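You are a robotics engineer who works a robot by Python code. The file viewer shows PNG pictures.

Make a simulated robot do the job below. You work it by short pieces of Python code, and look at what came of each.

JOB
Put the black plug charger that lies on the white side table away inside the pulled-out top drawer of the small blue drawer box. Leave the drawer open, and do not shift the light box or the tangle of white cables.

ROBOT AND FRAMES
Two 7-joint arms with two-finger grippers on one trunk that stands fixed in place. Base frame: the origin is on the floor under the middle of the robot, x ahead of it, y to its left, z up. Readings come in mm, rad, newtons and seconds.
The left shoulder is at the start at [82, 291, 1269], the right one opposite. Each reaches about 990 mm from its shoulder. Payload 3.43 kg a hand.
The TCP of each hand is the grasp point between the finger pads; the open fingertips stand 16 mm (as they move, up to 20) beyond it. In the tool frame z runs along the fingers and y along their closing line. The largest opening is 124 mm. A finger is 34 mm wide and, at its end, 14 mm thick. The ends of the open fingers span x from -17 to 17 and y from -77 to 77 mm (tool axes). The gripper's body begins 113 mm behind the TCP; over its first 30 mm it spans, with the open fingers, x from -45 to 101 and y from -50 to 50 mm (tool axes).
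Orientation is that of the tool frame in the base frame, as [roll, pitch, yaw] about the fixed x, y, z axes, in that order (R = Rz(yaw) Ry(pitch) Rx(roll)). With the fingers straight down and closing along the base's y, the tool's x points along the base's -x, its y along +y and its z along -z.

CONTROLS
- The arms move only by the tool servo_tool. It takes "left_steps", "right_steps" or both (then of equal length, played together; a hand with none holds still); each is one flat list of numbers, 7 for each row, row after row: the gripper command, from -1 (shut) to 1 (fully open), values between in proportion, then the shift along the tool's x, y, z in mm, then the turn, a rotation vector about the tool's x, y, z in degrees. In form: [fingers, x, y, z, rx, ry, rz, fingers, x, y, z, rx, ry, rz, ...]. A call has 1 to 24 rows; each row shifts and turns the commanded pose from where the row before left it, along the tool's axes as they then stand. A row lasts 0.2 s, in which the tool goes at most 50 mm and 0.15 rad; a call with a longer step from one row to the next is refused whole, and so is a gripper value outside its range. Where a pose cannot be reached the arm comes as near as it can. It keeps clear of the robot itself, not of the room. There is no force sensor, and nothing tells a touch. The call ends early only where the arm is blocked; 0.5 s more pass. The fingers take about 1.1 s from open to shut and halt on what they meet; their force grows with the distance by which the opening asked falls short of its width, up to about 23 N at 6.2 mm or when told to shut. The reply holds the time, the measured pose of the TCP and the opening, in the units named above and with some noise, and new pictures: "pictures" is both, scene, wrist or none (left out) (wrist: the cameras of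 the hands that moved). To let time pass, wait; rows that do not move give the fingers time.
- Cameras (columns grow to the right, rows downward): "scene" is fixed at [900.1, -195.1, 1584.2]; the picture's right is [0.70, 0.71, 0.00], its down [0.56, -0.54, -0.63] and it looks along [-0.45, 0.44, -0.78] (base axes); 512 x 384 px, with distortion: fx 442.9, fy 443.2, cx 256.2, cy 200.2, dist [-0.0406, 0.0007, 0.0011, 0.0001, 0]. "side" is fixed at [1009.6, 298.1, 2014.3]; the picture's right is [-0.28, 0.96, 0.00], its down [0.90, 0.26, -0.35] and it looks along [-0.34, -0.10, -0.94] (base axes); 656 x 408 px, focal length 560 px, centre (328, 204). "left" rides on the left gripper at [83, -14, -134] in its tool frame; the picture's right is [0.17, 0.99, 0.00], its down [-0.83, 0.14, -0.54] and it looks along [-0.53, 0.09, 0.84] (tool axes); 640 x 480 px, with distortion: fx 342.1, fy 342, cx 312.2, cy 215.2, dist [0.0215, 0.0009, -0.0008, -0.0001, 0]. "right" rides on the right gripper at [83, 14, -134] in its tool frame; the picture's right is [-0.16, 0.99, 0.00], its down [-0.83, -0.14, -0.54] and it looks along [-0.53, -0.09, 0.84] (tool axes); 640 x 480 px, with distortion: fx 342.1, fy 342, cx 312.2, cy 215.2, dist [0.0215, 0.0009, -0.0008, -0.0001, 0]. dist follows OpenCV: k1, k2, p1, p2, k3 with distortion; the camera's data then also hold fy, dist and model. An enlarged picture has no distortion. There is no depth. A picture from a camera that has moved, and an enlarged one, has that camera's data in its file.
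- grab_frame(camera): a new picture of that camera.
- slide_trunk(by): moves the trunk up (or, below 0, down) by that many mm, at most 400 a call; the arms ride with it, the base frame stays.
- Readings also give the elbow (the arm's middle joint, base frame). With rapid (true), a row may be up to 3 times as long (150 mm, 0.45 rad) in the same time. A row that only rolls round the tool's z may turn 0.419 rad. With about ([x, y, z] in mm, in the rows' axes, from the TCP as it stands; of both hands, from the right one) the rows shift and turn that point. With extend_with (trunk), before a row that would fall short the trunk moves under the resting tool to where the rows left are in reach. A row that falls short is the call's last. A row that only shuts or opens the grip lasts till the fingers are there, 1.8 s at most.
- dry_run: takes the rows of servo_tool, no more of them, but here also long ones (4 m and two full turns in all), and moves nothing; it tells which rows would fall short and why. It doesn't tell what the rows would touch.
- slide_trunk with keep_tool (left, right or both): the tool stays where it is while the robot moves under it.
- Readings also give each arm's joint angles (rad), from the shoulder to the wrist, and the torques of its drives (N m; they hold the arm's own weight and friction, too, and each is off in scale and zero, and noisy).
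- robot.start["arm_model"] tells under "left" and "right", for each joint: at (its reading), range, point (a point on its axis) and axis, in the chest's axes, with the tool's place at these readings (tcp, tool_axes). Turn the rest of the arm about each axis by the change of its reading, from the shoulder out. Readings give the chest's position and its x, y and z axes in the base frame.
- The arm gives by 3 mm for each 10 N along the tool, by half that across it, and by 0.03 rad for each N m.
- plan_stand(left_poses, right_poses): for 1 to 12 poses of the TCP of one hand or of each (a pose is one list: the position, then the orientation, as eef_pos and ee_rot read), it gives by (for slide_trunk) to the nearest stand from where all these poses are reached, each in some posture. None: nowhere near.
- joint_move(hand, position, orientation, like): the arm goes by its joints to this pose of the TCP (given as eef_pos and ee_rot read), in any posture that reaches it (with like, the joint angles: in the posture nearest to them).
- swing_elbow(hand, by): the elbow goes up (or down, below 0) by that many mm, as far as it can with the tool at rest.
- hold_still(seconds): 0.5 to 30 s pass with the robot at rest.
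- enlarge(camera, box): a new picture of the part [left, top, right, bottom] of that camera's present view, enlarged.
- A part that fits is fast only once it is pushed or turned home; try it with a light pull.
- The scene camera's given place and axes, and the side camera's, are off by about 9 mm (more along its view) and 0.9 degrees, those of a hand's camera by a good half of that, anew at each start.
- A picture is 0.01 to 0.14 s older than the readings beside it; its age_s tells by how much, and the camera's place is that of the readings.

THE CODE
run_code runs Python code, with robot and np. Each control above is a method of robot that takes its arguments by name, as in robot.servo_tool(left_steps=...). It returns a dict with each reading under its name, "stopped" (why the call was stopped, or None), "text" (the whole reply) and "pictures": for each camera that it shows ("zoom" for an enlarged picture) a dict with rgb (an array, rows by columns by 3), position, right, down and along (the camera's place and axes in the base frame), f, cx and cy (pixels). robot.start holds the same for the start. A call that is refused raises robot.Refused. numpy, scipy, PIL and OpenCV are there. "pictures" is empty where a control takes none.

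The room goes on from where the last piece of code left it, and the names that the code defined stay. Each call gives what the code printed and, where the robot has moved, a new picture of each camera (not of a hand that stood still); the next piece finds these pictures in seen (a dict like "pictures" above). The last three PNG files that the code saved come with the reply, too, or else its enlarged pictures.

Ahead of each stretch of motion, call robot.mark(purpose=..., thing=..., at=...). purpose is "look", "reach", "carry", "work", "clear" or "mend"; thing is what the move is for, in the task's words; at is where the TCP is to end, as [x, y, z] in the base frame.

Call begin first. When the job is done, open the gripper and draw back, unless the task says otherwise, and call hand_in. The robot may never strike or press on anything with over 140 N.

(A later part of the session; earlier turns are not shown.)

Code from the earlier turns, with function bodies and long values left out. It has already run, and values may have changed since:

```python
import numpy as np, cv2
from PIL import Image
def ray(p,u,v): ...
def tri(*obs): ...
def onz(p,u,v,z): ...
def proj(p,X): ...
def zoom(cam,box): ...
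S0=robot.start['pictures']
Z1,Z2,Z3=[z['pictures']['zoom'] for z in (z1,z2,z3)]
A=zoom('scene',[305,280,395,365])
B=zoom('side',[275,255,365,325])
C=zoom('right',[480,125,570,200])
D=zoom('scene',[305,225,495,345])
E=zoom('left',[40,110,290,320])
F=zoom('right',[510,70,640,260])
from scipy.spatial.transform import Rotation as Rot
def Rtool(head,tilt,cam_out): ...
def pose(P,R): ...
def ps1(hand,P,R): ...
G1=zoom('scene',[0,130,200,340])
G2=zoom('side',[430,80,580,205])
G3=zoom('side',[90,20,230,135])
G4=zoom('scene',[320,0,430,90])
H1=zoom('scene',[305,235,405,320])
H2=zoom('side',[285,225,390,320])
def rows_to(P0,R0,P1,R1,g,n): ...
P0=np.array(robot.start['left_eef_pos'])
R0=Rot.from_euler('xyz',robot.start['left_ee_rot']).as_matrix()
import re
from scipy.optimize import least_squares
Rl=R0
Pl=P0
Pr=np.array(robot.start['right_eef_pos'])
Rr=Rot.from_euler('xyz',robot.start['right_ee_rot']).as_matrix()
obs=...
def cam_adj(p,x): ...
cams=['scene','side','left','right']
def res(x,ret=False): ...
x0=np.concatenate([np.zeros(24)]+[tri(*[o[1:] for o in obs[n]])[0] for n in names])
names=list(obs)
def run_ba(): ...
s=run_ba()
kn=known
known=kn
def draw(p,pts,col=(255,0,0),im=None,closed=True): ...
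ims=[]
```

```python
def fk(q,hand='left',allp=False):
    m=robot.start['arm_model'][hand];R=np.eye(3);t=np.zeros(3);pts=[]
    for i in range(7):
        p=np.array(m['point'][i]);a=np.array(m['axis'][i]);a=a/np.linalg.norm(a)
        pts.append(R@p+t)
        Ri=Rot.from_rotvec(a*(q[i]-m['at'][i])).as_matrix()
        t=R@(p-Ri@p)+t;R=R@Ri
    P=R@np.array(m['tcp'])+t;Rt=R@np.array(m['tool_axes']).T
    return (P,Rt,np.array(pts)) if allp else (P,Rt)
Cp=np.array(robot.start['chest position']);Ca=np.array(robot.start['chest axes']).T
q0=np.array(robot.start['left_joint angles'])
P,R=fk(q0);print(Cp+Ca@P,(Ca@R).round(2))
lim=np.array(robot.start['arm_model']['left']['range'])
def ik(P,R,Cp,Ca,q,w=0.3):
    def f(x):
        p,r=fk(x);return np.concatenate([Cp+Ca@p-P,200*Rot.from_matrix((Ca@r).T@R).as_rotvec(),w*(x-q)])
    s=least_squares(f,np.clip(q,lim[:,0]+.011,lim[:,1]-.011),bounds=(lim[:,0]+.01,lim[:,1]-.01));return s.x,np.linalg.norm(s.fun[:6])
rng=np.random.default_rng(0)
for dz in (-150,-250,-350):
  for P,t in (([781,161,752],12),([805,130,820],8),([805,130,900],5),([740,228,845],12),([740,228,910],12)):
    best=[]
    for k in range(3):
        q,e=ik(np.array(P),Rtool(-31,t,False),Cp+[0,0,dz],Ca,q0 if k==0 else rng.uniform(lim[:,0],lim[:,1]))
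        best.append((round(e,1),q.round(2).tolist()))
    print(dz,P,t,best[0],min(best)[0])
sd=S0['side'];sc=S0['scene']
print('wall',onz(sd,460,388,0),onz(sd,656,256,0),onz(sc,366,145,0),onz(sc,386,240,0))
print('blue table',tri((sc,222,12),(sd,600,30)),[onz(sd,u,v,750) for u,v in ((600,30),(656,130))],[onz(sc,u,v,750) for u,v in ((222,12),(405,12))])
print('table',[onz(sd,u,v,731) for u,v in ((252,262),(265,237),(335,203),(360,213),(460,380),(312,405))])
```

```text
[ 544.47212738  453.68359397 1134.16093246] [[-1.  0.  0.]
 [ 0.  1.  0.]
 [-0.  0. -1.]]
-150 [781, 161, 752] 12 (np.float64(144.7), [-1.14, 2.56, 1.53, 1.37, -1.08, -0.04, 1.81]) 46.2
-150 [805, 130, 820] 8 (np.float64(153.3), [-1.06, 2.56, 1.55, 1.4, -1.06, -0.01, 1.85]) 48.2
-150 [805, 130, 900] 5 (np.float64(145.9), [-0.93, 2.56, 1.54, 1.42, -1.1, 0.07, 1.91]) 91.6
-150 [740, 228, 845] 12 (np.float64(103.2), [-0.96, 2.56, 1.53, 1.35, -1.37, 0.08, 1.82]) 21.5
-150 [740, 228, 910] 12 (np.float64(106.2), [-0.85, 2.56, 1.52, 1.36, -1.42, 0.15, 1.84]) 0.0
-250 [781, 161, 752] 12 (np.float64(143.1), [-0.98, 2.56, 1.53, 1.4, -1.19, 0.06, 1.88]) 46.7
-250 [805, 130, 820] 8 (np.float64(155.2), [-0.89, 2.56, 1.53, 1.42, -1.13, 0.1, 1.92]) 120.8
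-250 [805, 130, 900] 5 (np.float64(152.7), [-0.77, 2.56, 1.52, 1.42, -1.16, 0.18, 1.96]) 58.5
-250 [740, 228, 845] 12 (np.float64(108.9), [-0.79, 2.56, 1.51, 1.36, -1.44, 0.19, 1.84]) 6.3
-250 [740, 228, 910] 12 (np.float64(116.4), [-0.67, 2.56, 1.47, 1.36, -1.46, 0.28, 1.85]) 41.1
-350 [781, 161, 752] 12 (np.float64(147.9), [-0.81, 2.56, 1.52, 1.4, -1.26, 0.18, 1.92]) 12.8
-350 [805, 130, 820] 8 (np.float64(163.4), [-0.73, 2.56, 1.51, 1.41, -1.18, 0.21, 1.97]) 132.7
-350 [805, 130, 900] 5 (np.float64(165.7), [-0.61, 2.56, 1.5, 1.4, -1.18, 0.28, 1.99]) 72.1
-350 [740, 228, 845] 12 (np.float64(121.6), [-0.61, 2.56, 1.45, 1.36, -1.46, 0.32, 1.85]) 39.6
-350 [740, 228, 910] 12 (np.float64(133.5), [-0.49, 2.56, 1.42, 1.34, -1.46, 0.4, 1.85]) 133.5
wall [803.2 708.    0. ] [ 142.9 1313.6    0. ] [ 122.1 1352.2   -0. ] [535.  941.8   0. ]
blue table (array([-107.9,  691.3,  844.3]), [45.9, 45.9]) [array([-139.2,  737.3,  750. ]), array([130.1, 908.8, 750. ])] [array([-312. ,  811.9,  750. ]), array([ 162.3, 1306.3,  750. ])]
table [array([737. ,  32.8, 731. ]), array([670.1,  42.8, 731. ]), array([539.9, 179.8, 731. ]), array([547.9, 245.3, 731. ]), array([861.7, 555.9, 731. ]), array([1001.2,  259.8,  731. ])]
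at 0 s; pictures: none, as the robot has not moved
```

```python
qn=np.array([1.6,0.0,-0.5,0.4,0,0,0.])
for dz in (-150,-250,-350):
  for P,t in (([781,161,752],12),([800,135,820],6),([800,135,900],0),([740,228,845],12)):
    best=[]
    for k in range(8):
        q,e=ik(np.array(P),Rtool(-31,t,False),Cp+[0,0,dz],Ca,qn+rng.normal(0,1,7)*[.3,.2,1.2,.3,.7,1,1.5],w=0.05)
        best.append((round(float(e),1),q.round(2).tolist()))
    best.sort();print(dz,P,t,best[:3])
```

```text
-150 [781, 161, 752] 12 [(17.0, [1.83, -0.19, -0.12, 0.17, 0.0, -1.63, -0.33]), (17.0, [1.83, -0.19, -0.12, 0.17, 0.0, -1.63, -0.33]), (17.0, [1.83, -0.19, -0.12, 0.17, 0.0, -1.63, -0.33])]
-150 [800, 135, 820] 6 [(11.6, [1.92, -0.22, -0.07, 0.17, 0.0, -1.64, -0.32]), (11.6, [1.92, -0.22, -0.07, 0.17, 0.0, -1.64, -0.32]), (11.6, [1.92, -0.22, -0.07, 0.17, 0.0, -1.64, -0.32])]
-150 [800, 135, 900] 0 [(0.0, [1.99, -0.18, 0.06, 0.25, -0.44, -1.75, 0.06]), (0.0, [2.05, -0.26, -0.06, 0.13, 0.45, -1.69, -0.73]), (0.0, [2.06, -0.26, -0.05, 0.12, 0.45, -1.68, -0.73])]
-150 [740, 228, 845] 12 [(0.0, [1.9, -0.17, -0.46, 0.22, 1.01, -2.0, -1.34]), (0.0, [1.91, -0.06, 0.25, 0.22, -1.01, -2.0, 0.5]), (0.0, [1.99, -0.21, -0.31, 0.04, 0.99, -1.84, -1.33])]
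-250 [781, 161, 752] 12 [(10.7, [1.96, -0.2, -0.09, 0.17, 0.0, -1.78, -0.34]), (10.7, [1.96, -0.2, -0.09, 0.17, 0.0, -1.78, -0.34]), (10.7, [1.96, -0.2, -0.09, 0.17, 0.0, -1.78, -0.34])]
-250 [800, 135, 820] 6 [(11.3, [2.06, -0.22, -0.04, 0.17, 0.0, -1.78, -0.32]), (11.3, [2.06, -0.22, -0.04, 0.17, 0.0, -1.78, -0.32]), (11.3, [2.06, -0.22, -0.04, 0.17, 0.0, -1.78, -0.32])]
-250 [800, 135, 900] 0 [(1.8, [2.17, -0.21, 0.02, 0.17, 0.0, -1.82, -0.33]), (1.8, [2.17, -0.21, 0.02, 0.17, 0.0, -1.82, -0.33]), (1.8, [2.17, -0.21, 0.02, 0.17, 0.0, -1.82, -0.33])]
-250 [740, 228, 845] 12 [(6.3, [2.12, -0.19, -0.38, 0.04, 0.82, -2.0, -1.21]), (6.3, [2.12, -0.19, -0.38, 0.04, 0.82, -2.0, -1.21]), (6.3, [2.12, -0.19, -0.38, 0.04, 0.82, -2.0, -1.21])]
-350 [781, 161, 752] 12 [(12.8, [2.1, -0.2, -0.07, 0.17, 0.0, -1.91, -0.35]), (12.8, [2.1, -0.2, -0.07, 0.17, 0.0, -1.91, -0.35]), (12.8, [2.1, -0.2, -0.07, 0.17, 0.0, -1.91, -0.35])]
-350 [800, 135, 820] 6 [(19.4, [2.2, -0.22, -0.01, 0.17, 0.0, -1.88, -0.33]), (19.4, [2.2, -0.22, -0.01, 0.17, 0.0, -1.88, -0.33]), (57.6, [2.56, -0.16, -2.56, 0.57, -1.17, 1.07, 1.83])]
-350 [800, 135, 900] 0 [(16.9, [2.31, -0.21, 0.05, 0.17, 0.0, -1.9, -0.33]), (16.9, [2.31, -0.21, 0.05, 0.17, 0.0, -1.9, -0.33]), (16.9, [2.31, -0.21, 0.05, 0.17, 0.0, -1.9, -0.33])]
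-350 [740, 228, 845] 12 [(18.2, [2.29, -0.12, -0.07, 0.04, -0.0, -2.0, -0.45]), (18.2, [2.29, -0.12, -0.07, 0.04, -0.0, -2.0, -0.45]), (18.2, [2.29, -0.12, -0.07, 0.04, -0.0, -2.0, -0.45])]
at 0 s; pictures: none, as the robot has not moved
```

```python
def probe(P,R):
    tx=robot.dry_run(left_steps=rows_to(P0,R0,P,R,0,4))['text']
    m=re.search(r'moved by (-?[\d.]+)',tx)
    return float(m.group(1)) if m else ('here' if 'another posture' in tx or 'short' not in tx else ('lean' if 'lean' in tx else None))
for z in (600,755,830,900,980):
    print(z,[(x,probe([x,165,z],Rtool(-31,0,False))) for x in range(760,900,12)])
print(robot.dry_run(left_steps=rows_to(P0,R0,[700,200,1000],Rtool(-31,0,False),0,8))['text'])
```

```text
600 [(760, -250.0), (772, -250.0), (784, -250.0), (796, -300.0), (808, -300.0), (820, -350.0), (832, -250.0), (844, -250.0), (856, -300.0), (868, -300.0), (880, -350.0), (892, -350.0)]
755 [(760, 'here'), (772, -150.0), (784, -50.0), (796, -100.0), (808, -100.0), (820, -150.0), (832, -200.0), (844, -200.0), (856, -250.0), (868, -300.0), (880, -300.0), (892, -350.0)]
830 [(760, 'here'), (772, 'here'), (784, 'here'), (796, -50.0), (808, -50.0), (820, -100.0), (832, -150.0), (844, -200.0), (856, -250.0), (868, -300.0), (880, -350.0), (892, None)]
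900 [(760, 'here'), (772, 'here'), (784, 'here'), (796, 'here'), (808, -50.0), (820, -100.0), (832, -150.0), (844, -200.0), (856, -250.0), (868, None), (880, None), (892, None)]
980 [(760, 'here'), (772, 'here'), (784, 'here'), (796, 'here'), (808, 'here'), (820, -50.0), (832, -150.0), (844, None), (856, None), (868, None), (880, None), (892, None)]
left hand would fall short: row 5, 6, 7, 8 (row 5: joint 2, 5 at its end (1 is at the shoulder); short by 22.0 mm and 0.035 rad; another posture of the arm reaches the last pose; with extend_with the robot looks for a place from which the rows are in reach)
at 0 s; pictures: scene, side
```

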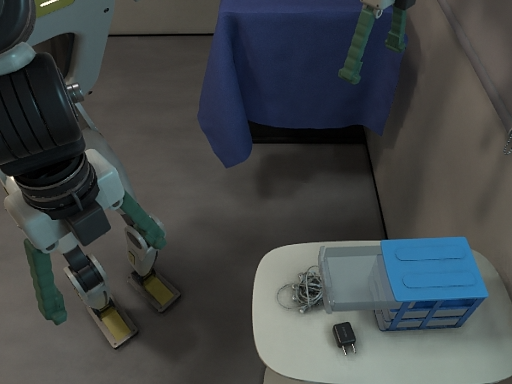

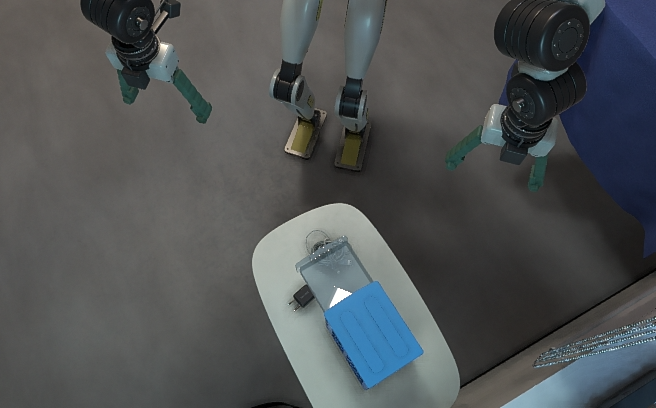

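```python
def sols(P,R,Cp,Ca,n=25):
    out=[]
    for k in range(n):
        q,e=ik(np.array(P),R,Cp,Ca,np.array([2.2,0.1,0,0.8,0,0,0.])+rng.normal(0,1,7)*[.3,.2,1.5,.3,.7,1.2,1.5],w=0.05)
        if e<0.5:
            el=Cp+Ca@fk(q,allp=True)[2][3];mg=np.min(np.minimum(q-lim[:,0],lim[:,1]-q))
            out.append((round(float(mg),2),q.round(2).tolist(),el.round().tolist()))
    out.sort(reverse=True);return out
for P,t in (([735,125,1180],0),([740,120,1180],-8)):
    print(P,t)
    for o in sols(P,Rtool(-31,t,False),Cp,Ca)[:8]:print('  ',o)
Cp2=Cp+[62,0,-250];Ca2=Rot.from_euler('y',12,degrees=True).as_matrix()@Ca
for P,t in (([781,161,752],12),([740,228,905],12),([740,228,845],12)):
    print(P,t)
    for o in sols(P,Rtool(-31,t,False),Cp2,Ca2)[:8]:print('  ',o)
```

```text
[735, 125, 1180] 0
[740, 120, 1180] -8
   (0.06, [2.6, -0.11, -2.29, 0.63, -1.4, 0.89, 1.72], [423.0, 222.0, 1437.0])
   (0.06, [2.59, -0.12, -2.28, 0.62, -1.41, 0.89, 1.72], [423.0, 222.0, 1436.0])
   (0.01, [2.58, -0.13, -2.27, 0.57, -1.46, 0.87, 1.67], [425.0, 216.0, 1430.0])
   (0.01, [2.58, -0.13, -2.27, 0.57, -1.46, 0.87, 1.67], [425.0, 216.0, 1430.0])
[781, 161, 752] 12
   (0.01, [2.21, -0.13, 0.22, 0.04, -1.1, -1.92, 0.69], [525.0, 248.0, 1017.0])
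   (0.01, [2.21, -0.13, 0.22, 0.04, -1.1, -1.92, 0.69], [525.0, 248.0, 1017.0])
   (0.01, [2.2, -0.31, -0.39, 0.04, 1.1, -1.92, -1.34], [505.0, 161.0, 1011.0])
   (0.01, [2.2, -0.31, -0.39, 0.04, 1.1, -1.92, -1.34], [505.0, 161.0, 1011.0])
   (0.01, [2.2, -0.31, -0.39, 0.04, 1.1, -1.92, -1.34], [505.0, 161.0, 1011.0])
   (0.01, [2.2, -0.31, -0.39, 0.04, 1.1, -1.92, -1.34], [505.0, 161.0, 1011.0])
   (0.01, [2.18, -0.14, 0.28, 0.11, -1.12, -2.0, 0.71], [525.0, 246.0, 1003.0])
   (0.01, [2.17, -0.29, -0.47, 0.11, 1.12, -2.0, -1.35], [506.0, 164.0, 998.0])
[740, 228, 905] 12
[740, 228, 845] 12
at 0 s; pictures: none, as the robot has not moved
```

```python
m=robot.start['arm_model']['left']
AX=np.array(m['axis']);AX/=np.linalg.norm(AX,axis=1)[:,None];PT=np.array(m['point']);AT=np.array(m['at']);TC=np.array(m['tcp']);TA=np.array(m['tool_axes']).T
u,_,vt=np.linalg.svd(TA);TA=u@vt
def fkj(q,Cp,Ca):
    R=Ca.copy();t=Cp.copy();ps=[];as_=[]
    for i in range(7):
        ps.append(R@PT[i]+t);as_.append(R@AX[i])
        Ri=cv2.Rodrigues(AX[i]*(q[i]-AT[i]))[0]
        t=R@(PT[i]-Ri@PT[i])+t;R=R@Ri
    P=R@TC+t;ps=np.array(ps);as_=np.array(as_)
    return P,R@TA,np.vstack([np.cross(as_,P-ps).T,200*as_.T]),ps
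def ik2(P,R,Cp,Ca,q,mg=0.02,w=0.02):
    def f(x):
        p,r,J,_=fkj(x,Cp,Ca);return np.concatenate([p-P,200*cv2.Rodrigues(r@R.T)[0][:,0],w*(x-q)])
    def jac(x): return np.vstack([fkj(x,Cp,Ca)[2],w*np.eye(7)])
    lo=lim[:,0]+mg;hi=lim[:,1]-mg
    s=least_squares(f,np.clip(q,lo+1e-3,hi-1e-3),jac=jac,bounds=(lo,hi),max_nfev=80);return s.x,np.linalg.norm(s.fun[:6])
b1=np.array([2.0,-0.2,-0.1,0.2,0,-1.7,-0.3]);b2=np.array([2.5,-0.1,-2.3,0.7,-1.3,0.9,1.7]);b3=np.array([2.5,-0.3,2.3,0.7,1.3,0.9,-1.7])
for dz,z,xm in ((0,830,790),(-50,830,813),(-100,830,826),(-150,830,838),(-200,830,850),(-250,830,862),(-300,830,874),(-200,755,850),(-250,755,862),(-300,755,885),(-200,900,850),(-250,900,862),(-150,980,838)):
    q,e=ik2(np.array([xm+20.,165,z]),Rtool(-31,0,False),Cp+[0,0,dz],Ca,b1)
    p=fkj(q,Cp+[0,0,dz],Ca)[0]
    print(dz,z,'shift',round(xm-p[0]),q.round(2))
```

```text
0 830 shift -12 [ 1.73 -0.16 -0.06  0.17  0.   -1.35 -0.37]
-50 830 shift -7 [ 1.8  -0.16 -0.05  0.17  0.   -1.39 -0.38]
-100 830 shift -5 [ 1.87 -0.16 -0.03  0.17  0.   -1.44 -0.38]
-150 830 shift -2 [ 1.94 -0.16 -0.02  0.17  0.   -1.49 -0.38]
-200 830 shift 2 [ 2.   -0.16 -0.01  0.17  0.   -1.53 -0.38]
-250 830 shift 7 [ 2.07 -0.16 -0.    0.17  0.   -1.56 -0.39]
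-300 830 shift 14 [ 2.13 -0.15  0.01  0.17  0.   -1.58 -0.39]
-200 755 shift 4 [ 1.9  -0.16 -0.03  0.17  0.   -1.43 -0.38]
-250 755 shift 7 [ 1.97 -0.15 -0.02  0.17  0.   -1.47 -0.39]
-300 755 shift 16 [ 2.03 -0.15 -0.01  0.17  0.   -1.47 -0.39]
-200 900 shift 3 [ 2.1  -0.16  0.    0.17  0.   -1.61 -0.38]
-250 900 shift 10 [ 2.16 -0.15  0.01  0.17  0.   -1.63 -0.39]
-150 980 shift 0 [ 2.14 -0.16  0.01  0.17  0.   -1.67 -0.38]
at 0 s; pictures: none, as the robot has not moved
```

```python
def xmax(z,Cp,Ca,b,t=0,y=165):
    lo,hi=600,950
    for i in range(9):
        mid=(lo+hi)/2;q,e=ik2(np.array([mid,y,z]),Rtool(-31,t,False),Cp,Ca,b)
        if e<0.5:lo=mid
        else:hi=mid
    return lo
for dz,z,xm in ((0,830,790),(-50,830,813),(-100,830,826),(-150,830,838),(-200,830,850),(-250,830,862),(-300,830,874),(-250,755,862),(-300,755,885),(-250,900,862),(-150,980,838)):
    print(dz,z,'shift',round(xm-xmax(z,Cp+[0,0,dz],Ca,b1)))
def best_margin(P,R,Cp,Ca,b,n=6):
    out=None
    for mg in (0.02,0.1,0.2,0.3):
        ok=None
        for k in range(n):
            bb=b+(rng.normal(0,1,7)*[.1,.1,.7,.3,.7,.1,.5] if k else 0)
            mgv=np.array([mg,min(mg,.1),mg,.02,mg,mg,mg])
            q,e=ik2(np.array(P,float),R,Cp,Ca,bb,mg=mgv)
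            if e<0.5: ok=q;break
        if ok is None:break
        out=(mg,ok.round(2).tolist())
    return out
def chest(dz): return Cp+[-dz*0.2,0,dz],Rot.from_euler('y',-dz*0.05,degrees=True).as_matrix()@Ca
for dz in (-150,-250,-400):
  for P,h,t in (([783,160,752],-31,10),([800,135,820],-31,3),([790,135,900],-31,0),([740,228,900],-31,0),([740,228,845],-31,0),([740,228,845],-31,10),([740,228,845],-90,10)):
    print(dz,P,h,t,[best_margin(P,Rtool(h,t,False),*chest(dz),b) for b in (b1,b2,b3)])
```

```text
0 830 shift 2
-50 830 shift 13
-100 830 shift 18
-150 830 shift 25
-200 830 shift 36
-250 830 shift 50
-300 830 shift 68
-250 755 shift 48
-300 755 shift 71
-250 900 shift 59
-150 980 shift 32
-150 [783, 160, 752] -31 10 [(0.3, [1.92, -0.16, -0.05, 0.25, -0.43, -1.71, 0.06]), None, None]
-150 [800, 135, 820] -31 3 [(0.3, [2.02, -0.15, 0.05, 0.23, -0.79, -1.71, 0.39]), None, None]
-150 [790, 135, 900] -31 0 [(0.2, [2.18, -0.13, 0.19, 0.12, -1.17, -1.78, 0.74]), None, None]
-150 [740, 228, 900] -31 0 [None, (0.2, [2.63, 0.17, -2.25, 1.03, -1.27, 0.66, 1.84]), (0.02, [2.61, -0.37, 2.23, 0.98, 1.36, 0.59, -2.66])]
-150 [740, 228, 845] -31 0 [None, (0.2, [2.54, 0.2, -2.21, 1.04, -1.23, 0.56, 1.87]), (0.02, [2.57, -0.38, 2.3, 1.05, 1.21, 0.57, -2.77])]
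-150 [740, 228, 845] -31 10 [None, None, (0.02, [2.43, -0.16, 2.54, 0.55, 1.38, 1.04, -2.41])]
-150 [740, 228, 845] -90 10 [None, (0.2, [2.56, 0.05, -2.36, 0.99, -1.25, 0.59, 0.87]), None]
-250 [783, 160, 752] -31 10 [(0.1, [2.19, -0.29, -0.34, 0.1, 1.02, -1.89, -1.26]), None, None]
-250 [800, 135, 820] -31 3 [(0.1, [2.3, -0.15, 0.26, 0.1, -1.09, -1.89, 0.69]), None, None]
-250 [790, 135, 900] -31 0 [None, None, None]
-250 [740, 228, 900] -31 0 [None, (0.02, [2.87, 0.15, -2.25, 0.99, -1.44, 0.78, 1.72]), (0.02, [2.9, -0.32, 2.37, 0.99, 1.43, 0.78, -2.61])]
-250 [740, 228, 845] -31 0 [None, (0.1, [2.8, 0.21, -2.2, 1.1, -1.35, 0.66, 1.84]), (0.02, [2.84, -0.38, 2.33, 1.11, 1.32, 0.68, -2.73])]
-250 [740, 228, 845] -31 10 [None, None, None]
-250 [740, 228, 845] -90 10 [None, (0.1, [2.84, 0.05, -2.38, 1.07, -1.33, 0.73, 0.84]), None]
-400 [783, 160, 752] -31 10 [None, None, None]
-400 [800, 135, 820] -31 3 [None, None, None]
-400 [790, 135, 900] -31 0 [None, None, None]
-400 [740, 228, 900] -31 0 [None, None, None]
-400 [740, 228, 845] -31 0 [None, None, None]
-400 [740, 228, 845] -31 10 [None, None, None]
-400 [740, 228, 845] -90 10 [None, None, None]
at 0 s; pictures: none, as the robot has not moved
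```

```python
def chest(dz,rate=0.07):
    sh=np.interp(-dz,[0,100,150,200,250,300,400],[0,16,24,35,49,67,112])
    Rb=Rot.from_euler('y',-dz*rate,degrees=True).as_matrix()
    return Cp+[sh,0,dz],Rb@Ca
def Rg(head,out,side):
    # out: lean toward the prongs; side: lean toward the drawer's front
    return Rtool(head,out,False)@Rot.from_euler('x',-side,degrees=True).as_matrix()
print(Rg(-38,0,10)[:,2])
for dz in (-150,-200,-250,-300):
  for P,h,t,sd_ in (([781,160,756],-38,7,0),([781,160,756],-38,7,8),([781,160,756],-38,7,15),([790,138,815],-38,2,8),([790,138,900],-38,0,8),([744,226,900],-38,4,8),([744,226,850],-38,7,8)):
    print(dz,P,h,t,sd_,[best_margin(P,Rg(h,t,sd_),*chest(dz),b,n=4) for b in (b1,b2)])
```

```text
[ 0.10690849  0.13683663 -0.98480775]
-150 [781, 160, 756] -38 7 0 [(0.3, [1.95, -0.14, -0.02, 0.31, -0.66, -1.71, 0.14]), None]
-150 [781, 160, 756] -38 7 8 [(0.3, [1.93, -0.14, -0.13, 0.38, -0.9, -1.71, 0.4]), None]
-150 [781, 160, 756] -38 7 15 [(0.3, [1.91, -0.15, -0.24, 0.44, -1.04, -1.71, 0.58]), None]
-150 [790, 138, 815] -38 2 8 [(0.3, [2.04, -0.16, -0.05, 0.32, -1.13, -1.71, 0.62]), None]
-150 [790, 138, 900] -38 0 8 [(0.2, [2.29, -0.15, -0.08, 0.05, -1.27, -1.61, 0.75]), None]
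-150 [744, 226, 900] -38 4 8 [None, (0.1, [2.68, 0.05, -2.33, 0.94, -1.32, 0.63, 1.7])]
-150 [744, 226, 850] -38 7 8 [None, (0.1, [2.58, -0.01, -2.38, 0.84, -1.32, 0.64, 1.67])]
-200 [781, 160, 756] -38 7 0 [(0.3, [2.21, -0.12, -0.01, 0.06, -0.97, -1.65, 0.43]), None]
-200 [781, 160, 756] -38 7 8 [(0.2, [2.1, -0.15, 0.0, 0.28, -1.2, -1.81, 0.66]), None]
-200 [781, 160, 756] -38 7 15 [(0.1, [2.04, -0.18, -0.01, 0.39, -1.32, -1.91, 0.79]), None]
-200 [790, 138, 815] -38 2 8 [(0.1, [2.17, -0.18, 0.16, 0.29, -1.31, -1.91, 0.77]), None]
-200 [790, 138, 900] -38 0 8 [(0.1, [2.38, -0.16, 0.2, 0.08, -1.35, -1.9, 0.83]), None]
-200 [744, 226, 900] -38 4 8 [None, (0.1, [2.83, 0.04, -2.35, 0.96, -1.37, 0.71, 1.67])]
-200 [744, 226, 850] -38 7 8 [None, (0.1, [2.74, 0.0, -2.37, 0.9, -1.37, 0.68, 1.66])]
-250 [781, 160, 756] -38 7 0 [(0.1, [2.3, -0.12, 0.23, 0.1, -1.22, -1.89, 0.67]), None]
-250 [781, 160, 756] -38 7 8 [(0.02, [2.28, -0.16, 0.2, 0.14, -1.42, -1.97, 0.88]), None]
-250 [781, 160, 756] -38 7 15 [None, (0.02, [2.62, -0.25, -2.43, 0.56, -1.43, 0.64, 1.61])]
-250 [790, 138, 815] -38 2 8 [(0.02, [2.41, -0.16, 0.17, 0.05, -1.45, -1.88, 0.93]), (0.02, [2.72, -0.25, -2.55, 0.54, -1.34, 0.93, 1.63])]
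-250 [790, 138, 900] -38 0 8 [None, None]
-250 [744, 226, 900] -38 4 8 [None, None]
-250 [744, 226, 850] -38 7 8 [None, (0.02, [2.89, 0.01, -2.36, 0.94, -1.43, 0.73, 1.63])]
-300 [781, 160, 756] -38 7 0 [None, None]
-300 [781, 160, 756] -38 7 8 [None, (0.02, [2.8, -0.21, -2.51, 0.64, -1.42, 0.88, 1.59])]
-300 [781, 160, 756] -38 7 15 [None, (0.1, [2.86, -0.19, -2.44, 0.81, -1.37, 0.71, 1.75])]
-300 [790, 138, 815] -38 2 8 [None, (0.02, [2.89, -0.23, -2.49, 0.62, -1.42, 0.93, 1.6])]
-300 [790, 138, 900] -38 0 8 [None, None]
-300 [744, 226, 900] -38 4 8 [None, None]
-300 [744, 226, 850] -38 7 8 [None, None]
at 0 s; pictures: none, as the robot has not moved
```

```python
for dz in (-40,-75,-100,-125):
  for P,h,t,sd_ in (([781,160,756],-38,9,0),([781,160,756],-38,6,0),([790,138,815],-38,2,0),([790,138,895],-38,0,0),([752,218,895],-38,0,0),([752,218,895],-38,9,0),([752,218,895],-38,-15,0),([752,218,850],-38,8,0),([752,218,850],-38,2,0)):
    print(dz,P,h,t,sd_,[best_margin(P,Rg(h,t,sd_),*chest(dz),b,n=6) for b in (b1,)])
```

```text
-40 [781, 160, 756] -38 9 0 [None]
-40 [781, 160, 756] -38 6 0 [None]
-40 [790, 138, 815] -38 2 0 [None]
-40 [790, 138, 895] -38 0 0 [(0.3, [1.79, -0.16, 0.02, 0.46, -0.58, -1.71, 0.05])]
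-40 [752, 218, 895] -38 0 0 [(0.02, [1.77, -0.08, 0.41, 0.46, -1.41, -1.99, 0.66])]
-40 [752, 218, 895] -38 9 0 [(0.3, [1.98, -0.04, -0.04, 0.06, -1.01, -1.64, 0.39])]
-40 [752, 218, 895] -38 -15 0 [(0.1, [1.36, -0.18, 0.24, 1.31, -0.38, -1.91, -0.39])]
-40 [752, 218, 850] -38 8 0 [(0.3, [1.8, -0.04, 0.02, 0.29, -0.96, -1.71, 0.34])]
-40 [752, 218, 850] -38 2 0 [(0.2, [1.69, -0.05, 0.19, 0.51, -1.17, -1.81, 0.47])]
-75 [781, 160, 756] -38 9 0 [None]
-75 [781, 160, 756] -38 6 0 [None]
-75 [790, 138, 815] -38 2 0 [(0.3, [1.76, -0.18, -0.08, 0.47, -0.18, -1.67, -0.29])]
-75 [790, 138, 895] -38 0 0 [(0.3, [1.95, -0.14, 0.07, 0.32, -0.87, -1.71, 0.32])]
-75 [752, 218, 895] -38 0 0 [None]
-75 [752, 218, 895] -38 9 0 [(0.2, [2.04, -0.04, 0.1, 0.09, -1.15, -1.78, 0.52])]
-75 [752, 218, 895] -38 -15 0 [(0.02, [1.44, -0.19, 0.23, 1.36, -0.32, -1.98, -0.43])]
-75 [752, 218, 850] -38 8 0 [(0.3, [2.01, -0.03, -0.07, 0.05, -1.13, -1.59, 0.5])]
-75 [752, 218, 850] -38 2 0 [(0.02, [1.81, -0.07, 0.36, 0.43, -1.38, -1.96, 0.65])]
-100 [781, 160, 756] -38 9 0 [None]
-100 [781, 160, 756] -38 6 0 [(0.3, [1.8, -0.17, -0.11, 0.36, -0.13, -1.63, -0.33])]
-100 [790, 138, 815] -38 2 0 [(0.3, [1.84, -0.16, -0.01, 0.45, -0.54, -1.71, 0.03])]
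-100 [790, 138, 895] -38 0 0 [(0.3, [2.1, -0.12, 0.03, 0.14, -0.98, -1.63, 0.43])]
-100 [752, 218, 895] -38 0 0 [None]
-100 [752, 218, 895] -38 9 0 [(0.1, [2.12, -0.04, 0.17, 0.05, -1.22, -1.85, 0.59])]
-100 [752, 218, 895] -38 -15 0 [None]
-100 [752, 218, 850] -38 8 0 [(0.2, [2.07, -0.03, 0.01, 0.05, -1.22, -1.67, 0.59])]
-100 [752, 218, 850] -38 2 0 [None]
-125 [781, 160, 756] -38 9 0 [(0.3, [1.91, -0.18, -0.13, 0.27, -0.09, -1.66, -0.36])]
-125 [781, 160, 756] -38 6 0 [(0.3, [1.83, -0.15, -0.06, 0.43, -0.43, -1.71, -0.07])]
-125 [790, 138, 815] -38 2 0 [(0.3, [1.95, -0.15, 0.04, 0.35, -0.79, -1.71, 0.26])]
-125 [790, 138, 895] -38 0 0 [(0.3, [2.2, -0.12, 0.04, 0.06, -1.02, -1.62, 0.48])]
-125 [752, 218, 895] -38 0 0 [None]
-125 [752, 218, 895] -38 9 0 [(0.02, [2.17, -0.04, 0.3, 0.05, -1.27, -1.98, 0.65])]
-125 [752, 218, 895] -38 -15 0 [None]
-125 [752, 218, 850] -38 8 0 [(0.1, [2.13, -0.03, 0.12, 0.05, -1.3, -1.79, 0.66])]
-125 [752, 218, 850] -38 2 0 [None]
at 0 s; pictures: none, as the robot has not moved
```

```python
for P,t in (([785,122,1080],0),([800,118,1080],-4),([790,115,1070],-2)):
  for dz in (0,-70,-135):
    print(P,t,dz,best_margin(np.array(P)+[0,0,dz],Rg(-38,t,0),*chest(dz),b1,n=6))
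```

```text
[785, 122, 1080] 0 0 (0.3, [2.13, -0.17, 0.09, 0.05, -0.68, -1.7, 0.19])
[785, 122, 1080] 0 -70 (0.2, [2.18, -0.16, 0.16, 0.11, -0.89, -1.77, 0.38])
[785, 122, 1080] 0 -135 (0.2, [2.28, -0.15, 0.19, 0.08, -1.03, -1.79, 0.51])
[800, 118, 1080] -4 0 (0.3, [2.11, -0.16, 0.09, 0.1, -0.7, -1.65, 0.19])
[800, 118, 1080] -4 -70 (0.3, [2.21, -0.15, 0.1, 0.07, -0.88, -1.65, 0.36])
[800, 118, 1080] -4 -135 (0.3, [2.29, -0.14, 0.12, 0.06, -1.03, -1.66, 0.5])
[790, 115, 1070] -2 0 (0.3, [2.1, -0.17, 0.09, 0.09, -0.74, -1.68, 0.24])
[790, 115, 1070] -2 -70 (0.3, [2.2, -0.15, 0.1, 0.05, -0.91, -1.67, 0.4])
[790, 115, 1070] -2 -135 (0.3, [2.28, -0.15, 0.12, 0.05, -1.05, -1.69, 0.54])
at 0 s; pictures: none, as the robot has not moved
```

```python
Pt=np.array([790,118,1070.]);Rt=Rg(-38,-2,0)
q,e=ik2(Pt,Rt,*chest(0),np.array([2.0,-0.18,0,0.3,-0.4,-1.8,-0.1]),mg=np.array([.2,.1,.2,.15,.2,.2,.2]));print(q.round(2),e)
robot.mark(purpose='reach',thing='black plug charger',at=Pt.tolist())
try:
    r=robot.joint_move(hand='left',position=Pt.tolist(),orientation=pose(Pt,Rt)[3:],like=[float(a) for a in q])
    print(r['text'])
except robot.Refused as e: print('refused',e)
```

```text
[ 2.   -0.18  0.16  0.29 -0.74 -1.81  0.23] 2.0633553915899836e-05
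clock: 10.5
left_eef_pos: [790.1, 119.1, 1072.1]
left_ee_rot: [3.139, 0.035, 2.481]
left_gripper_width: 123.8
left_joint angles: [1.986, -0.185, 0.164, 0.309, -0.744, -1.817, 0.232]
left_joint torques: [34.96, -0.05, 1.45, 7.58, 0.0, -0.01, 0.2]
left_elbow: [462.1, 225.8, 1267.9]
right_eef_pos: [575.7, -135.4, 1131.2]
right_ee_rot: [-3.141, 0.001, -3.14]
right_gripper_width: 124.1
right_joint angles: [2.618, 0.281, -1.847, 1.573, -1.459, 0.513, 2.819]
right_joint torques: [22.1, 2.58, 12.77, -1.3, 0.16, 0.18, 0.33]
right_elbow: [410.9, -365.6, 1457.9]
trunk travel left (down, up): [-425.0, 166.0]
chest position: [64.5, 0.2, 1279.4]
chest axes: [[0.8727, 0.0, -0.4883], [0.0, 1.0, -0.0001], [0.4883, 0.0001, 0.8727]]
at 10 s; pictures: scene, left, side
```

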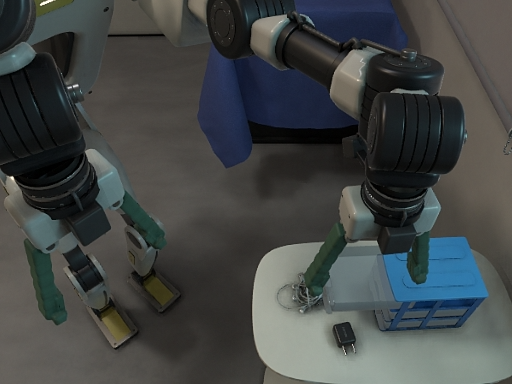

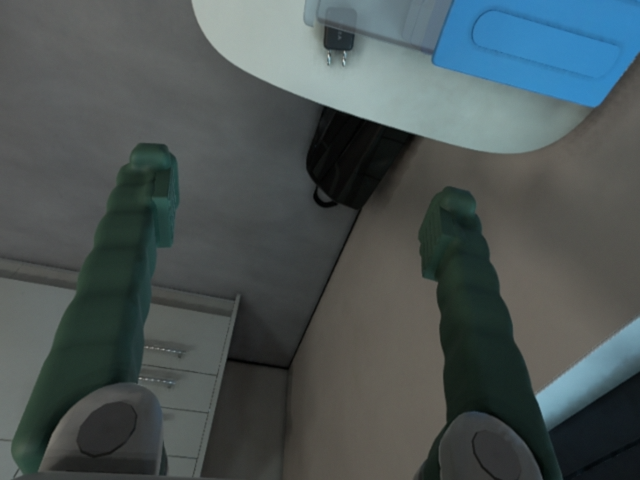

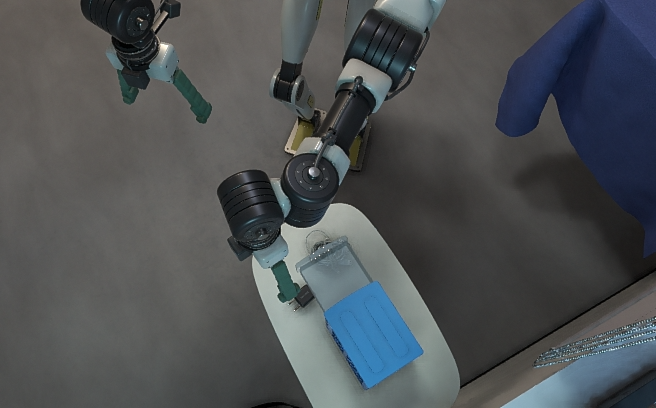

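```python
S1=dict(seen);r1=r
M1=zoom('left',[290,0,450,90])
M1b=zoom('left',[400,0,640,130])
robot.mark(purpose='reach',thing='black plug charger',at=[790,119,937])
r=robot.slide_trunk(by=-135);print(r['text']);r2=r
M2=zoom('left',[270,0,430,130])
```

```text
clock: 12.8
left_eef_pos: [789.6, 118.0, 936.1]
left_ee_rot: [3.136, 0.039, 2.48]
left_gripper_width: 123.8
left_joint angles: [2.124, -0.171, 0.267, 0.239, -1.138, -1.862, 0.6]
left_joint torques: [34.09, 0.92, 1.04, 6.97, 0.2, 0.15, 0.11]
left_elbow: [488.6, 237.3, 1140.5]
right_eef_pos: [575.8, -135.1, 997.3]
right_ee_rot: [-3.136, 0.0, 3.14]
right_gripper_width: 124.1
right_joint angles: [2.726, 0.314, -1.801, 1.674, -1.466, 0.489, 2.896]
right_joint torques: [20.53, 2.43, 12.5, -1.06, 0.2, 0.1, 0.31]
right_elbow: [432.4, -378.4, 1325.2]
trunk travel left (down, up): [-290.0, 301.0]
chest position: [86.9, 0.3, 1153.0]
chest axes: [[0.8091, 0.0, -0.5877], [0.0, 1.0, 0.0], [0.5877, 0.0, 0.8091]]
at 13 s; pictures: scene, right, left, side, 248_zoom.png, 249_zoom.png, 251_zoom.png
```

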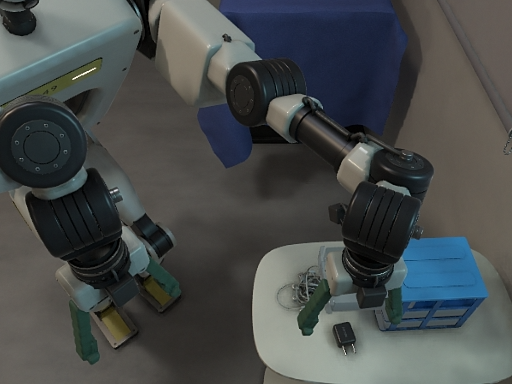

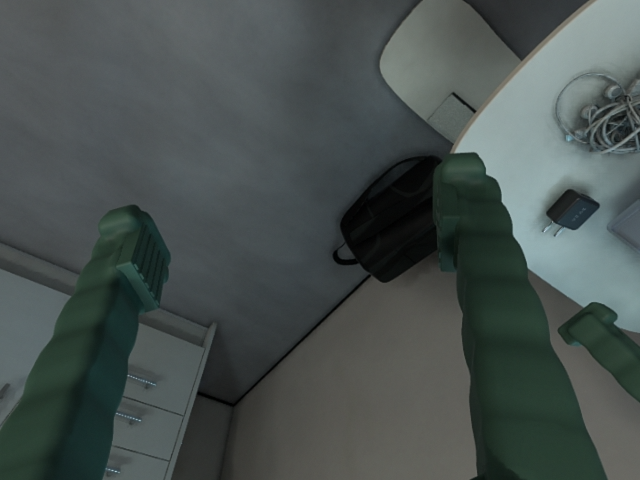

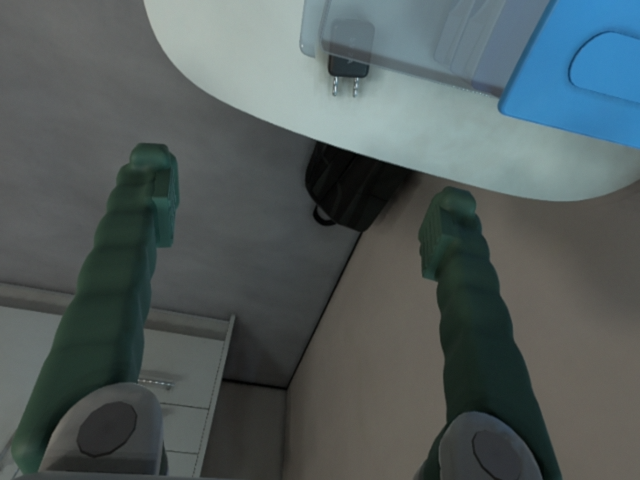

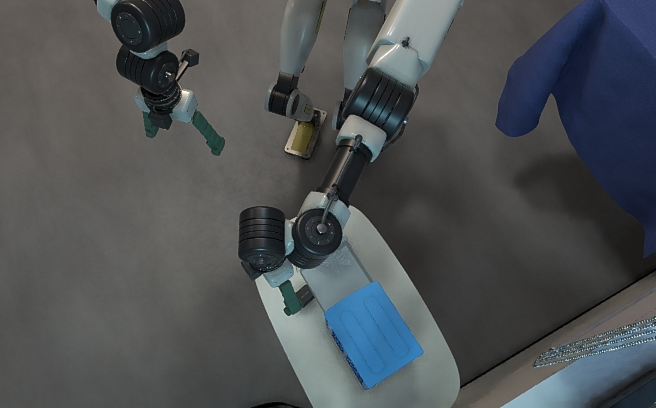

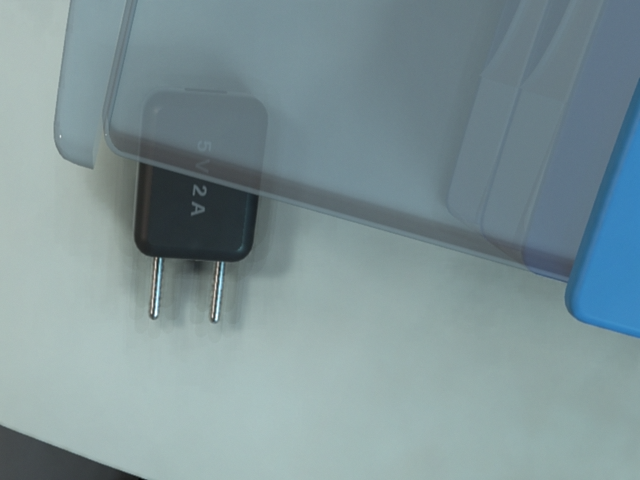

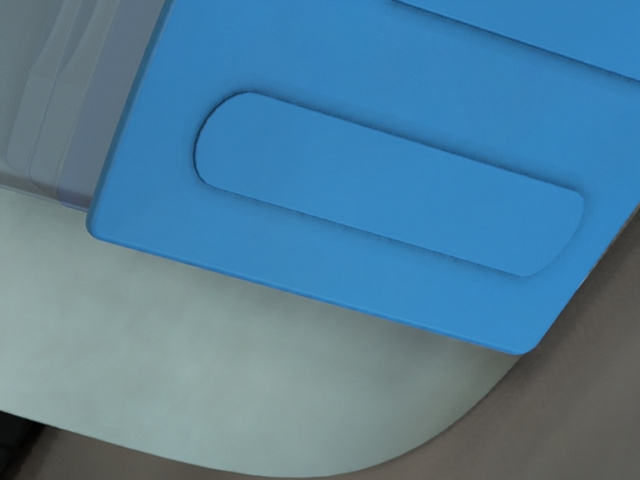

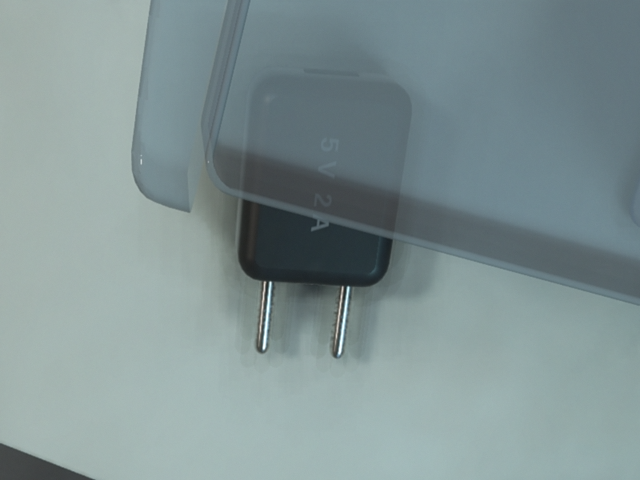

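```python
S2=dict(seen)
N1=zoom('right',[520,170,640,260])
N2=zoom('scene',[285,265,415,360])
N3=zoom('left',[440,0,640,150])
```

```text
at 13 s; pictures: 253_zoom.png, 254_zoom.png, 255_zoom.png
```

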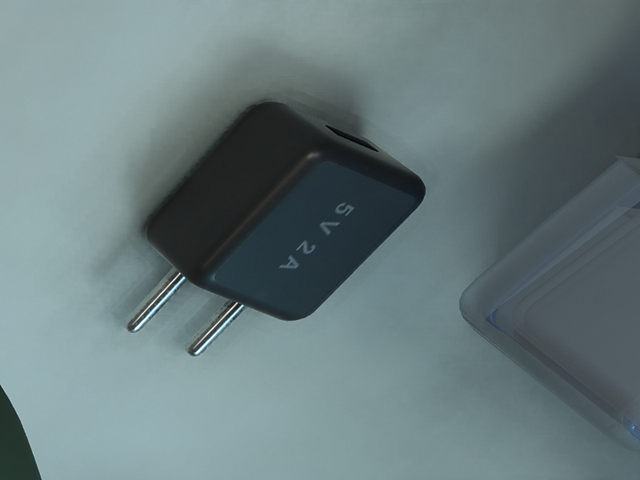

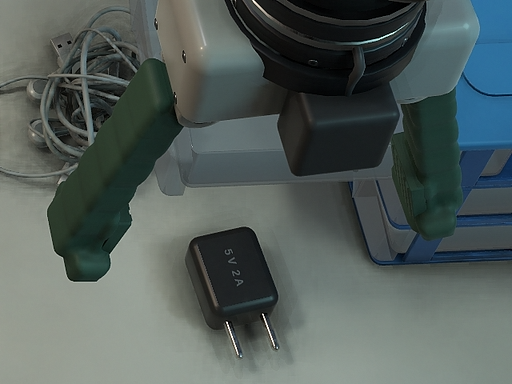

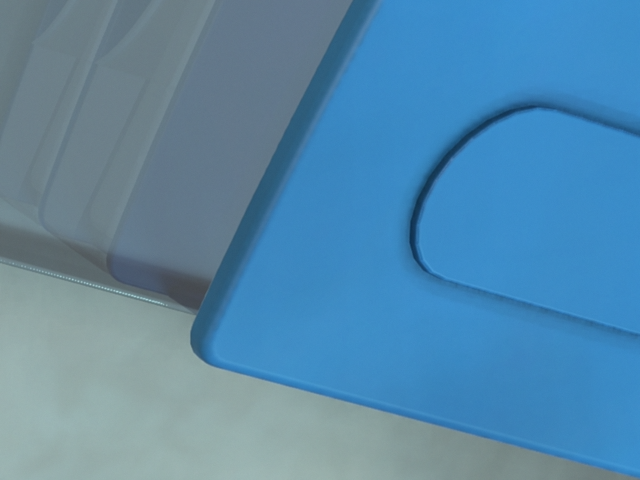

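```python
N4=zoom('right',[530,280,640,365])
N5=zoom('side',[265,270,335,325])
N6=zoom('left',[100,120,520,300])
```

```text
at 13 s; pictures: 256_zoom.png, 257_zoom.png, 258_zoom.png
```

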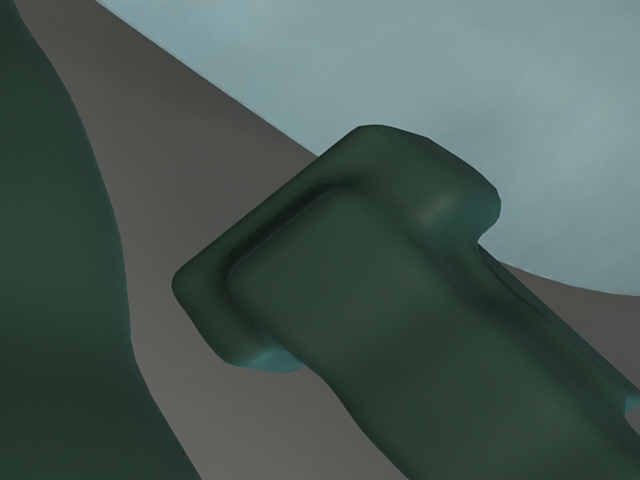

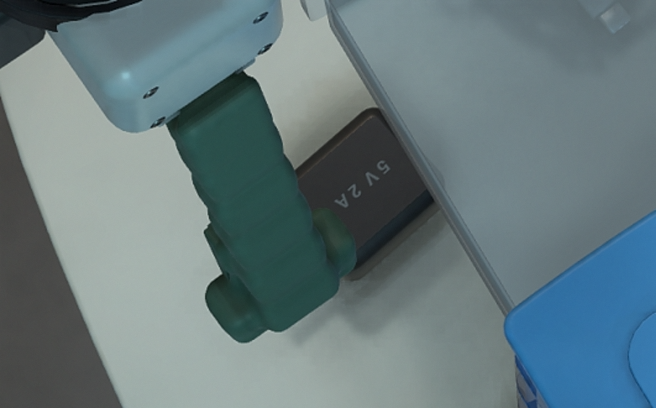

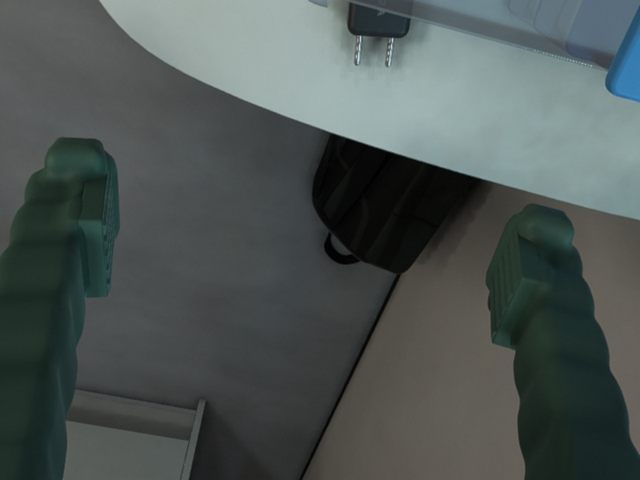

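```python
def tp(r,h): return np.array(r[h+'_eef_pos']),Rot.from_euler('xyz',r[h+'_ee_rot']).as_matrix()
FR={'l0':tp(robot.start,'left'),'l1':tp(r1,'left'),'l2':tp(r2,'left'),'r0':tp(robot.start,'right'),'r2':tp(r2,'right')}
O={
'V':[('scene',A,229,228),('side',B,245,227),('r0',C,306,265),('l1',M1,201,168),('l2',M2,327,171),('r2',N1,329,227),('scene',N2,233,262),('side',N5,373,179)],
'5':[('scene',A,225,216),('side',B,255,219),('r0',C,319,249),('l1',M1,204,147),('l2',M2,330,145),('r2',N1,345,210),('side',N5,384,167)],
'A':[('scene',A,237,251),('side',B,223,245),('r0',C,272,304),('l1',M1,197,209),('l2',M2,319,226),('r2',N1,288,264),('side',N5,342,201)],
'pR':[('scene',A,280,326),('side',B,178,325),('r0',C,197,404),('l1',M1,215,320),('l2',M2,337,354),('r2',N1,192,352)],
'pL':[('scene',A,238,335),('side',B,146,289),('l1',M1,154,316),('l2',M2,262,349),('r2',N1,132,328)],
'bf+':[('scene',D,203,72),('side',Z2,371,160),('l0',E,360,219)],
'bf-':[('scene',D,242,232),('side',N5,508,320),('r0',F,494,402),('l1',M1b,93,232),('l2',N3,205,358)],
'bb-':[('scene',D,490,222),('side',Z2,352,370),('l0',E,424,463),('l1',M1b,526,350)],
'bb+':[('scene',D,429,64),('side',Z2,461,299),('l0',E,551,381)],
'usb1':[('side',H2,343,66),('r0',Z3,448,68),('scene',H1,12,182),('l0',S0['left'],139,91)],
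'usb2':[('side',H2,381,162),('l0',E,317,34)],
'rimf-':[('scene',H1,162,303),('side',H2,166,190),('l1',M1,108,150),('l2',M2,212,186)],
'rimf+':[('scene',H1,124,58),('side',H2,371,72),('r0',F,592,86)],
}
KN=[('l2',1,-1,'l2',N6,76,155,1),('l2',1,1,'l2',N6,547,224,1),('l2',-1,-1,'scene',N2,88,265,2),('l2',-1,1,'scene',N2,436,222,2),('l2',-1,1,'side',N5,220,318,2),('l2',1,1,'side',N5,345,232,2),('l2',1,-1,'r2',N4,440,185,2),('l2',-1,-1,'r2',N4,215,325,3)]
def adj(c,p,par):
    if c in('scene','side'): return cam_adj(p,par[c])
    R=FR[c][1];x=par[c[0]];y=par.get(c,np.zeros(6))
    return cam_adj(p,np.concatenate([R@x[:3]+y[:3],R@x[3:]+y[3:]]))
def BA(verbose=True):
    keys=['scene','side','l','r']+list(FR);nm=list(O);n0=6*len(keys)
    def un(x): return {k:x[6*i:6*i+6] for i,k in enumerate(keys)}
    RY={n:[(c,p,u,v)+ray(p,u,v) for c,p,u,v in O[n]] for n in nm}
    def ar(c,o,d,par,RM):
        dt,Rm=RM[c];return o+dt,Rm@d
    def f(x,pr=False):
        par=un(x);r=[];RM={}
        for k in keys:
            sp,sa=(6,.55) if k in('scene','side') else ((3.3,.3) if k in 'lr' else (.6,.12))
            r+=list(par[k][:3]/sp)+list(par[k][3:]/np.radians(sa))
            if k in('scene','side'):RM[k]=(par[k][:3],cv2.Rodrigues(par[k][3:])[0])
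            elif k in FR:
                R=FR[k][1];a=par[k[0]];RM[k]=(R@a[:3]+par[k][:3],cv2.Rodrigues(R@a[3:]+par[k][3:])[0])
        for i,n in enumerate(nm):
            X=x[n0+2+3*i:n0+5+3*i];sg=.4 if n in('V','5','A','pR','pL') else 1.2
            for c,p,u,v,o,d in RY[n]:
                o,d=ar(c,o,d,par,RM);e=np.cross(X-o,d);r+=list(e/sg)
                if pr and np.linalg.norm(e)>1.5*sg:print(n,c,round(np.linalg.norm(e),1),end='; ')
        Y,Z=x[n0:n0+2];r+=[(Y-70)/3,(Z-10)/3]
        for fr,sx,sy,c,p,u,v,sg in KN:
            X=FR[fr][0]+par[fr][:3]+FR[fr][1]@[16*sx,Y*sy,Z];o,d=ar(c,*ray(p,u,v),par,RM);e=np.cross(X-o,d);r+=list(e/sg)
            if pr:print('k',c,round(np.linalg.norm(e),1),end='; ')
        return np.array(r)
    x0=np.concatenate([np.zeros(n0),[70,10]]+[tri(*[o[1:] for o in O[n]])[0] for n in nm])
    s=least_squares(f,x0,x_scale='jac');f(s.x,True);par=un(s.x);print('\nYZ',s.x[n0:n0+2].round(1))
    cov=np.sqrt(np.diag(np.linalg.inv(s.jac.T@s.jac)))
    for k in keys:print(k,par[k][:3].round(1),np.degrees(par[k][3:]).round(2))
    X={n:s.x[n0+2+3*i:n0+5+3*i] for i,n in enumerate(nm)}
    for i,n in enumerate(nm):print(n,X[n].round(1),cov[n0+2+3*i:n0+5+3*i].round(1))
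    return par,X
par,X=BA()
```

```text
bb- side 1.8; k l2 0.2; k l2 0.2; k scene 0.2; k scene 0.8; k side 3.6; k side 3.5; k r2 1.7; k r2 4.3; 
YZ [71.   4.3]
scene [4.  2.1 8.4] [-0.13  0.69 -0.12]
side [-5.7 -1.5 -3.3] [-0.28  0.22  0.37]
l [ 2.   1.9 -2. ] [-0.15 -0.1   0.27]
r [-2.   4.1 10.7] [-0.05  0.39  0.  ]
l0 [-0.2  0.1  0.1] [ 0.    0.05 -0.02]
l1 [-0.1 -0.1 -0.1] [-0.02 -0.   -0.04]
l2 [ 0.2 -0.1  0.2] [-0.   -0.06  0.02]
r0 [ 0.1  0.1 -0.1] [ 0.05  0.03 -0.01]
r2 [-0.   0.  -0.3] [-0.05  0.03  0.01]
V [769.8 170.2 756.3] [1.  1.  2.9]
5 [765.4 172.9 756.6] [1.  1.  2.9]
A [779.  163.9 756.5] [1.1 1.  2.8]
pR [811.3 155.2 745.2] [1.1 1.  2.9]
pL [801.2 139.2 745.1] [1.1 1.  2.9]
bf+ [725.1 314.4 873.8] [1.3 1.3 2.8]
bf- [819.1 229.  874. ] [1.2 1.2 2.7]
bb- [932.2 351.6 872.9] [1.5 1.6 2.9]
bb+ [837.3 437.8 873.1] [1.6 1.6 3. ]
usb1 [620.8 210.4 736.7] [1.2 1.3 3.2]
usb2 [667.1 245.3 738.9] [1.4 1.5 3.9]
rimf- [742.8 152.6 864.1] [1.  1.  3.3]
rimf+ [656.  232.7 862.2] [1.2 1.4 3. ]
at 13 s; pictures: none, as the robot has not moved
```

```python
a=(X['bb-']-X['bf-']+X['bb+']-X['bf+']);a[2]=0;a/=np.linalg.norm(a);n=np.array([a[1],-a[0],0]);print('axis',np.degrees(np.arctan2(a[1],a[0])))
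Og=X['bf-'].copy();Og[2]=0
def dr(P): P=np.array(P,float)-Og;return np.array([P@a,P@n,P[2]]).round(1)
def undr(v): return Og+v[0]*a+v[1]*n+[0,0,v[2]]
for k in X:print(k,dr(X[k]))
print('rim edge l2',[dr(onz(adj('l2',M2,par),u,v,864)) for u,v in ((225,194),(400,240),(638,304))])
print('flange l2',[dr(onz(adj('l2',M2,par),u,v,z)) for u,v,z in ((190,211,864),(140,190,864),(133,160,864))])
print('rim edge l1',[dr(onz(adj('l1',M1,par),u,v,864)) for u,v in ((120,156),(300,208),(560,280))])
print('rim edge scene',[dr(onz(adj('scene',H1,par),u,v,864)) for u,v in ((170,304),(300,300),(430,296),(130,56),(370,48))])
def onplane(p,u,v,nv):
    o,d=ray(p,u,v);return dr(o+d*((nv-(o-Og)@n)/(d@n)))
for nv in(-5,-7):print('bottom scene',[onplane(adj('scene',H1,par),u,v,nv) for u,v in ((170,343),(300,338),(400,335))])
for nv in(-119,-121):print('far floor scene',[onplane(adj('scene',H1,par),u,v,nv) for u,v in ((140,100),(300,94))])
for z in (824,828,832):print('floor edge l2',[dr(onz(adj('l2',M2,par),u,v,z)) for u,v in ((230,152),(380,195),(600,255))])
print('charger',[onz(adj('l2',M2,par),u,v,753) for u,v in ((250,67),(416,82),(390,288),(236,277))])
K1=zoom('left',[290,0,380,70])
```

```text
axis 47.50955846574043
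V [-76.6   3.4 756.3]
5 [-77.6  -1.7 756.6]
A [-75.1  14.4 756.5]
pR [-59.6  44.1 745.2]
pL [-78.3  47.4 745.1]
bf+ [-5.000e-01 -1.270e+02  8.738e+02]
bf- [  0.   0. 874.]
bb- [1.668e+02 6.000e-01 8.729e+02]
bb+ [ 166.3 -127.6  873.1]
usb1 [-147.7 -133.7  736.7]
usb2 [ -90.6 -123.1  738.9]
rimf- [-107.8   -4.6  864.1]
rimf+ [-107.4 -122.8  862.2]
rim edge l2 [array([-105.5,   -3.6,  864. ]), array([-78.3,  -3.9, 864. ]), array([-39.5,  -4.1, 864. ])]
flange l2 [array([-1.10e+02, -2.00e-01,  8.64e+02]), array([-117.8,   -1.2,  864. ]), array([-119.8,   -4.8,  864. ])]
rim edge l1 [array([-104.7,   -3.9,  864. ]), array([-63.5,  -3.6, 864. ]), array([ -1.4,  -3.8, 864. ])]
rim edge scene [array([-105.8,   -4.9,  864. ]), array([-54. ,  -4.5, 864. ]), array([ -2. ,  -4.2, 864. ]), array([-105.7, -122. ,  864. ]), array([  -0.9, -121.9,  864. ])]
bottom scene [array([-101.1,   -5. ,  827.9]), array([-47.4,  -5. , 828.1]), array([ -5.8,  -5. , 827.4])]
bottom scene [array([-100.2,   -7. ,  823.5]), array([-46.2,  -7. , 823.7]), array([ -4.4,  -7. , 823.1])]
far floor scene [array([ -98.1, -119. ,  832.4]), array([ -26.4, -119. ,  832.7])]
far floor scene [array([ -97.4, -121. ,  829.1]), array([ -25.5, -121. ,  829.5])]
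floor edge l2 [array([-103.4,   -4. ,  824. ]), array([-75.9,  -3.8, 824. ]), array([-34. ,  -3.9, 824. ])]
floor edge l2 [array([-103.7,   -4.5,  828. ]), array([-76.7,  -4.3, 828. ]), array([-35.5,  -4.5, 828. ])]
floor edge l2 [array([-104. ,   -5.1,  832. ]), array([-77.5,  -4.8, 832. ]), array([-36.8,  -5. , 832. ])]
charger [array([744. , 164.2, 753. ]), array([763.7, 194.6, 753. ]), array([800.5, 172.8, 753. ]), array([780.9, 141.9, 753. ])]
at 13 s; pictures: 259_zoom.png
```

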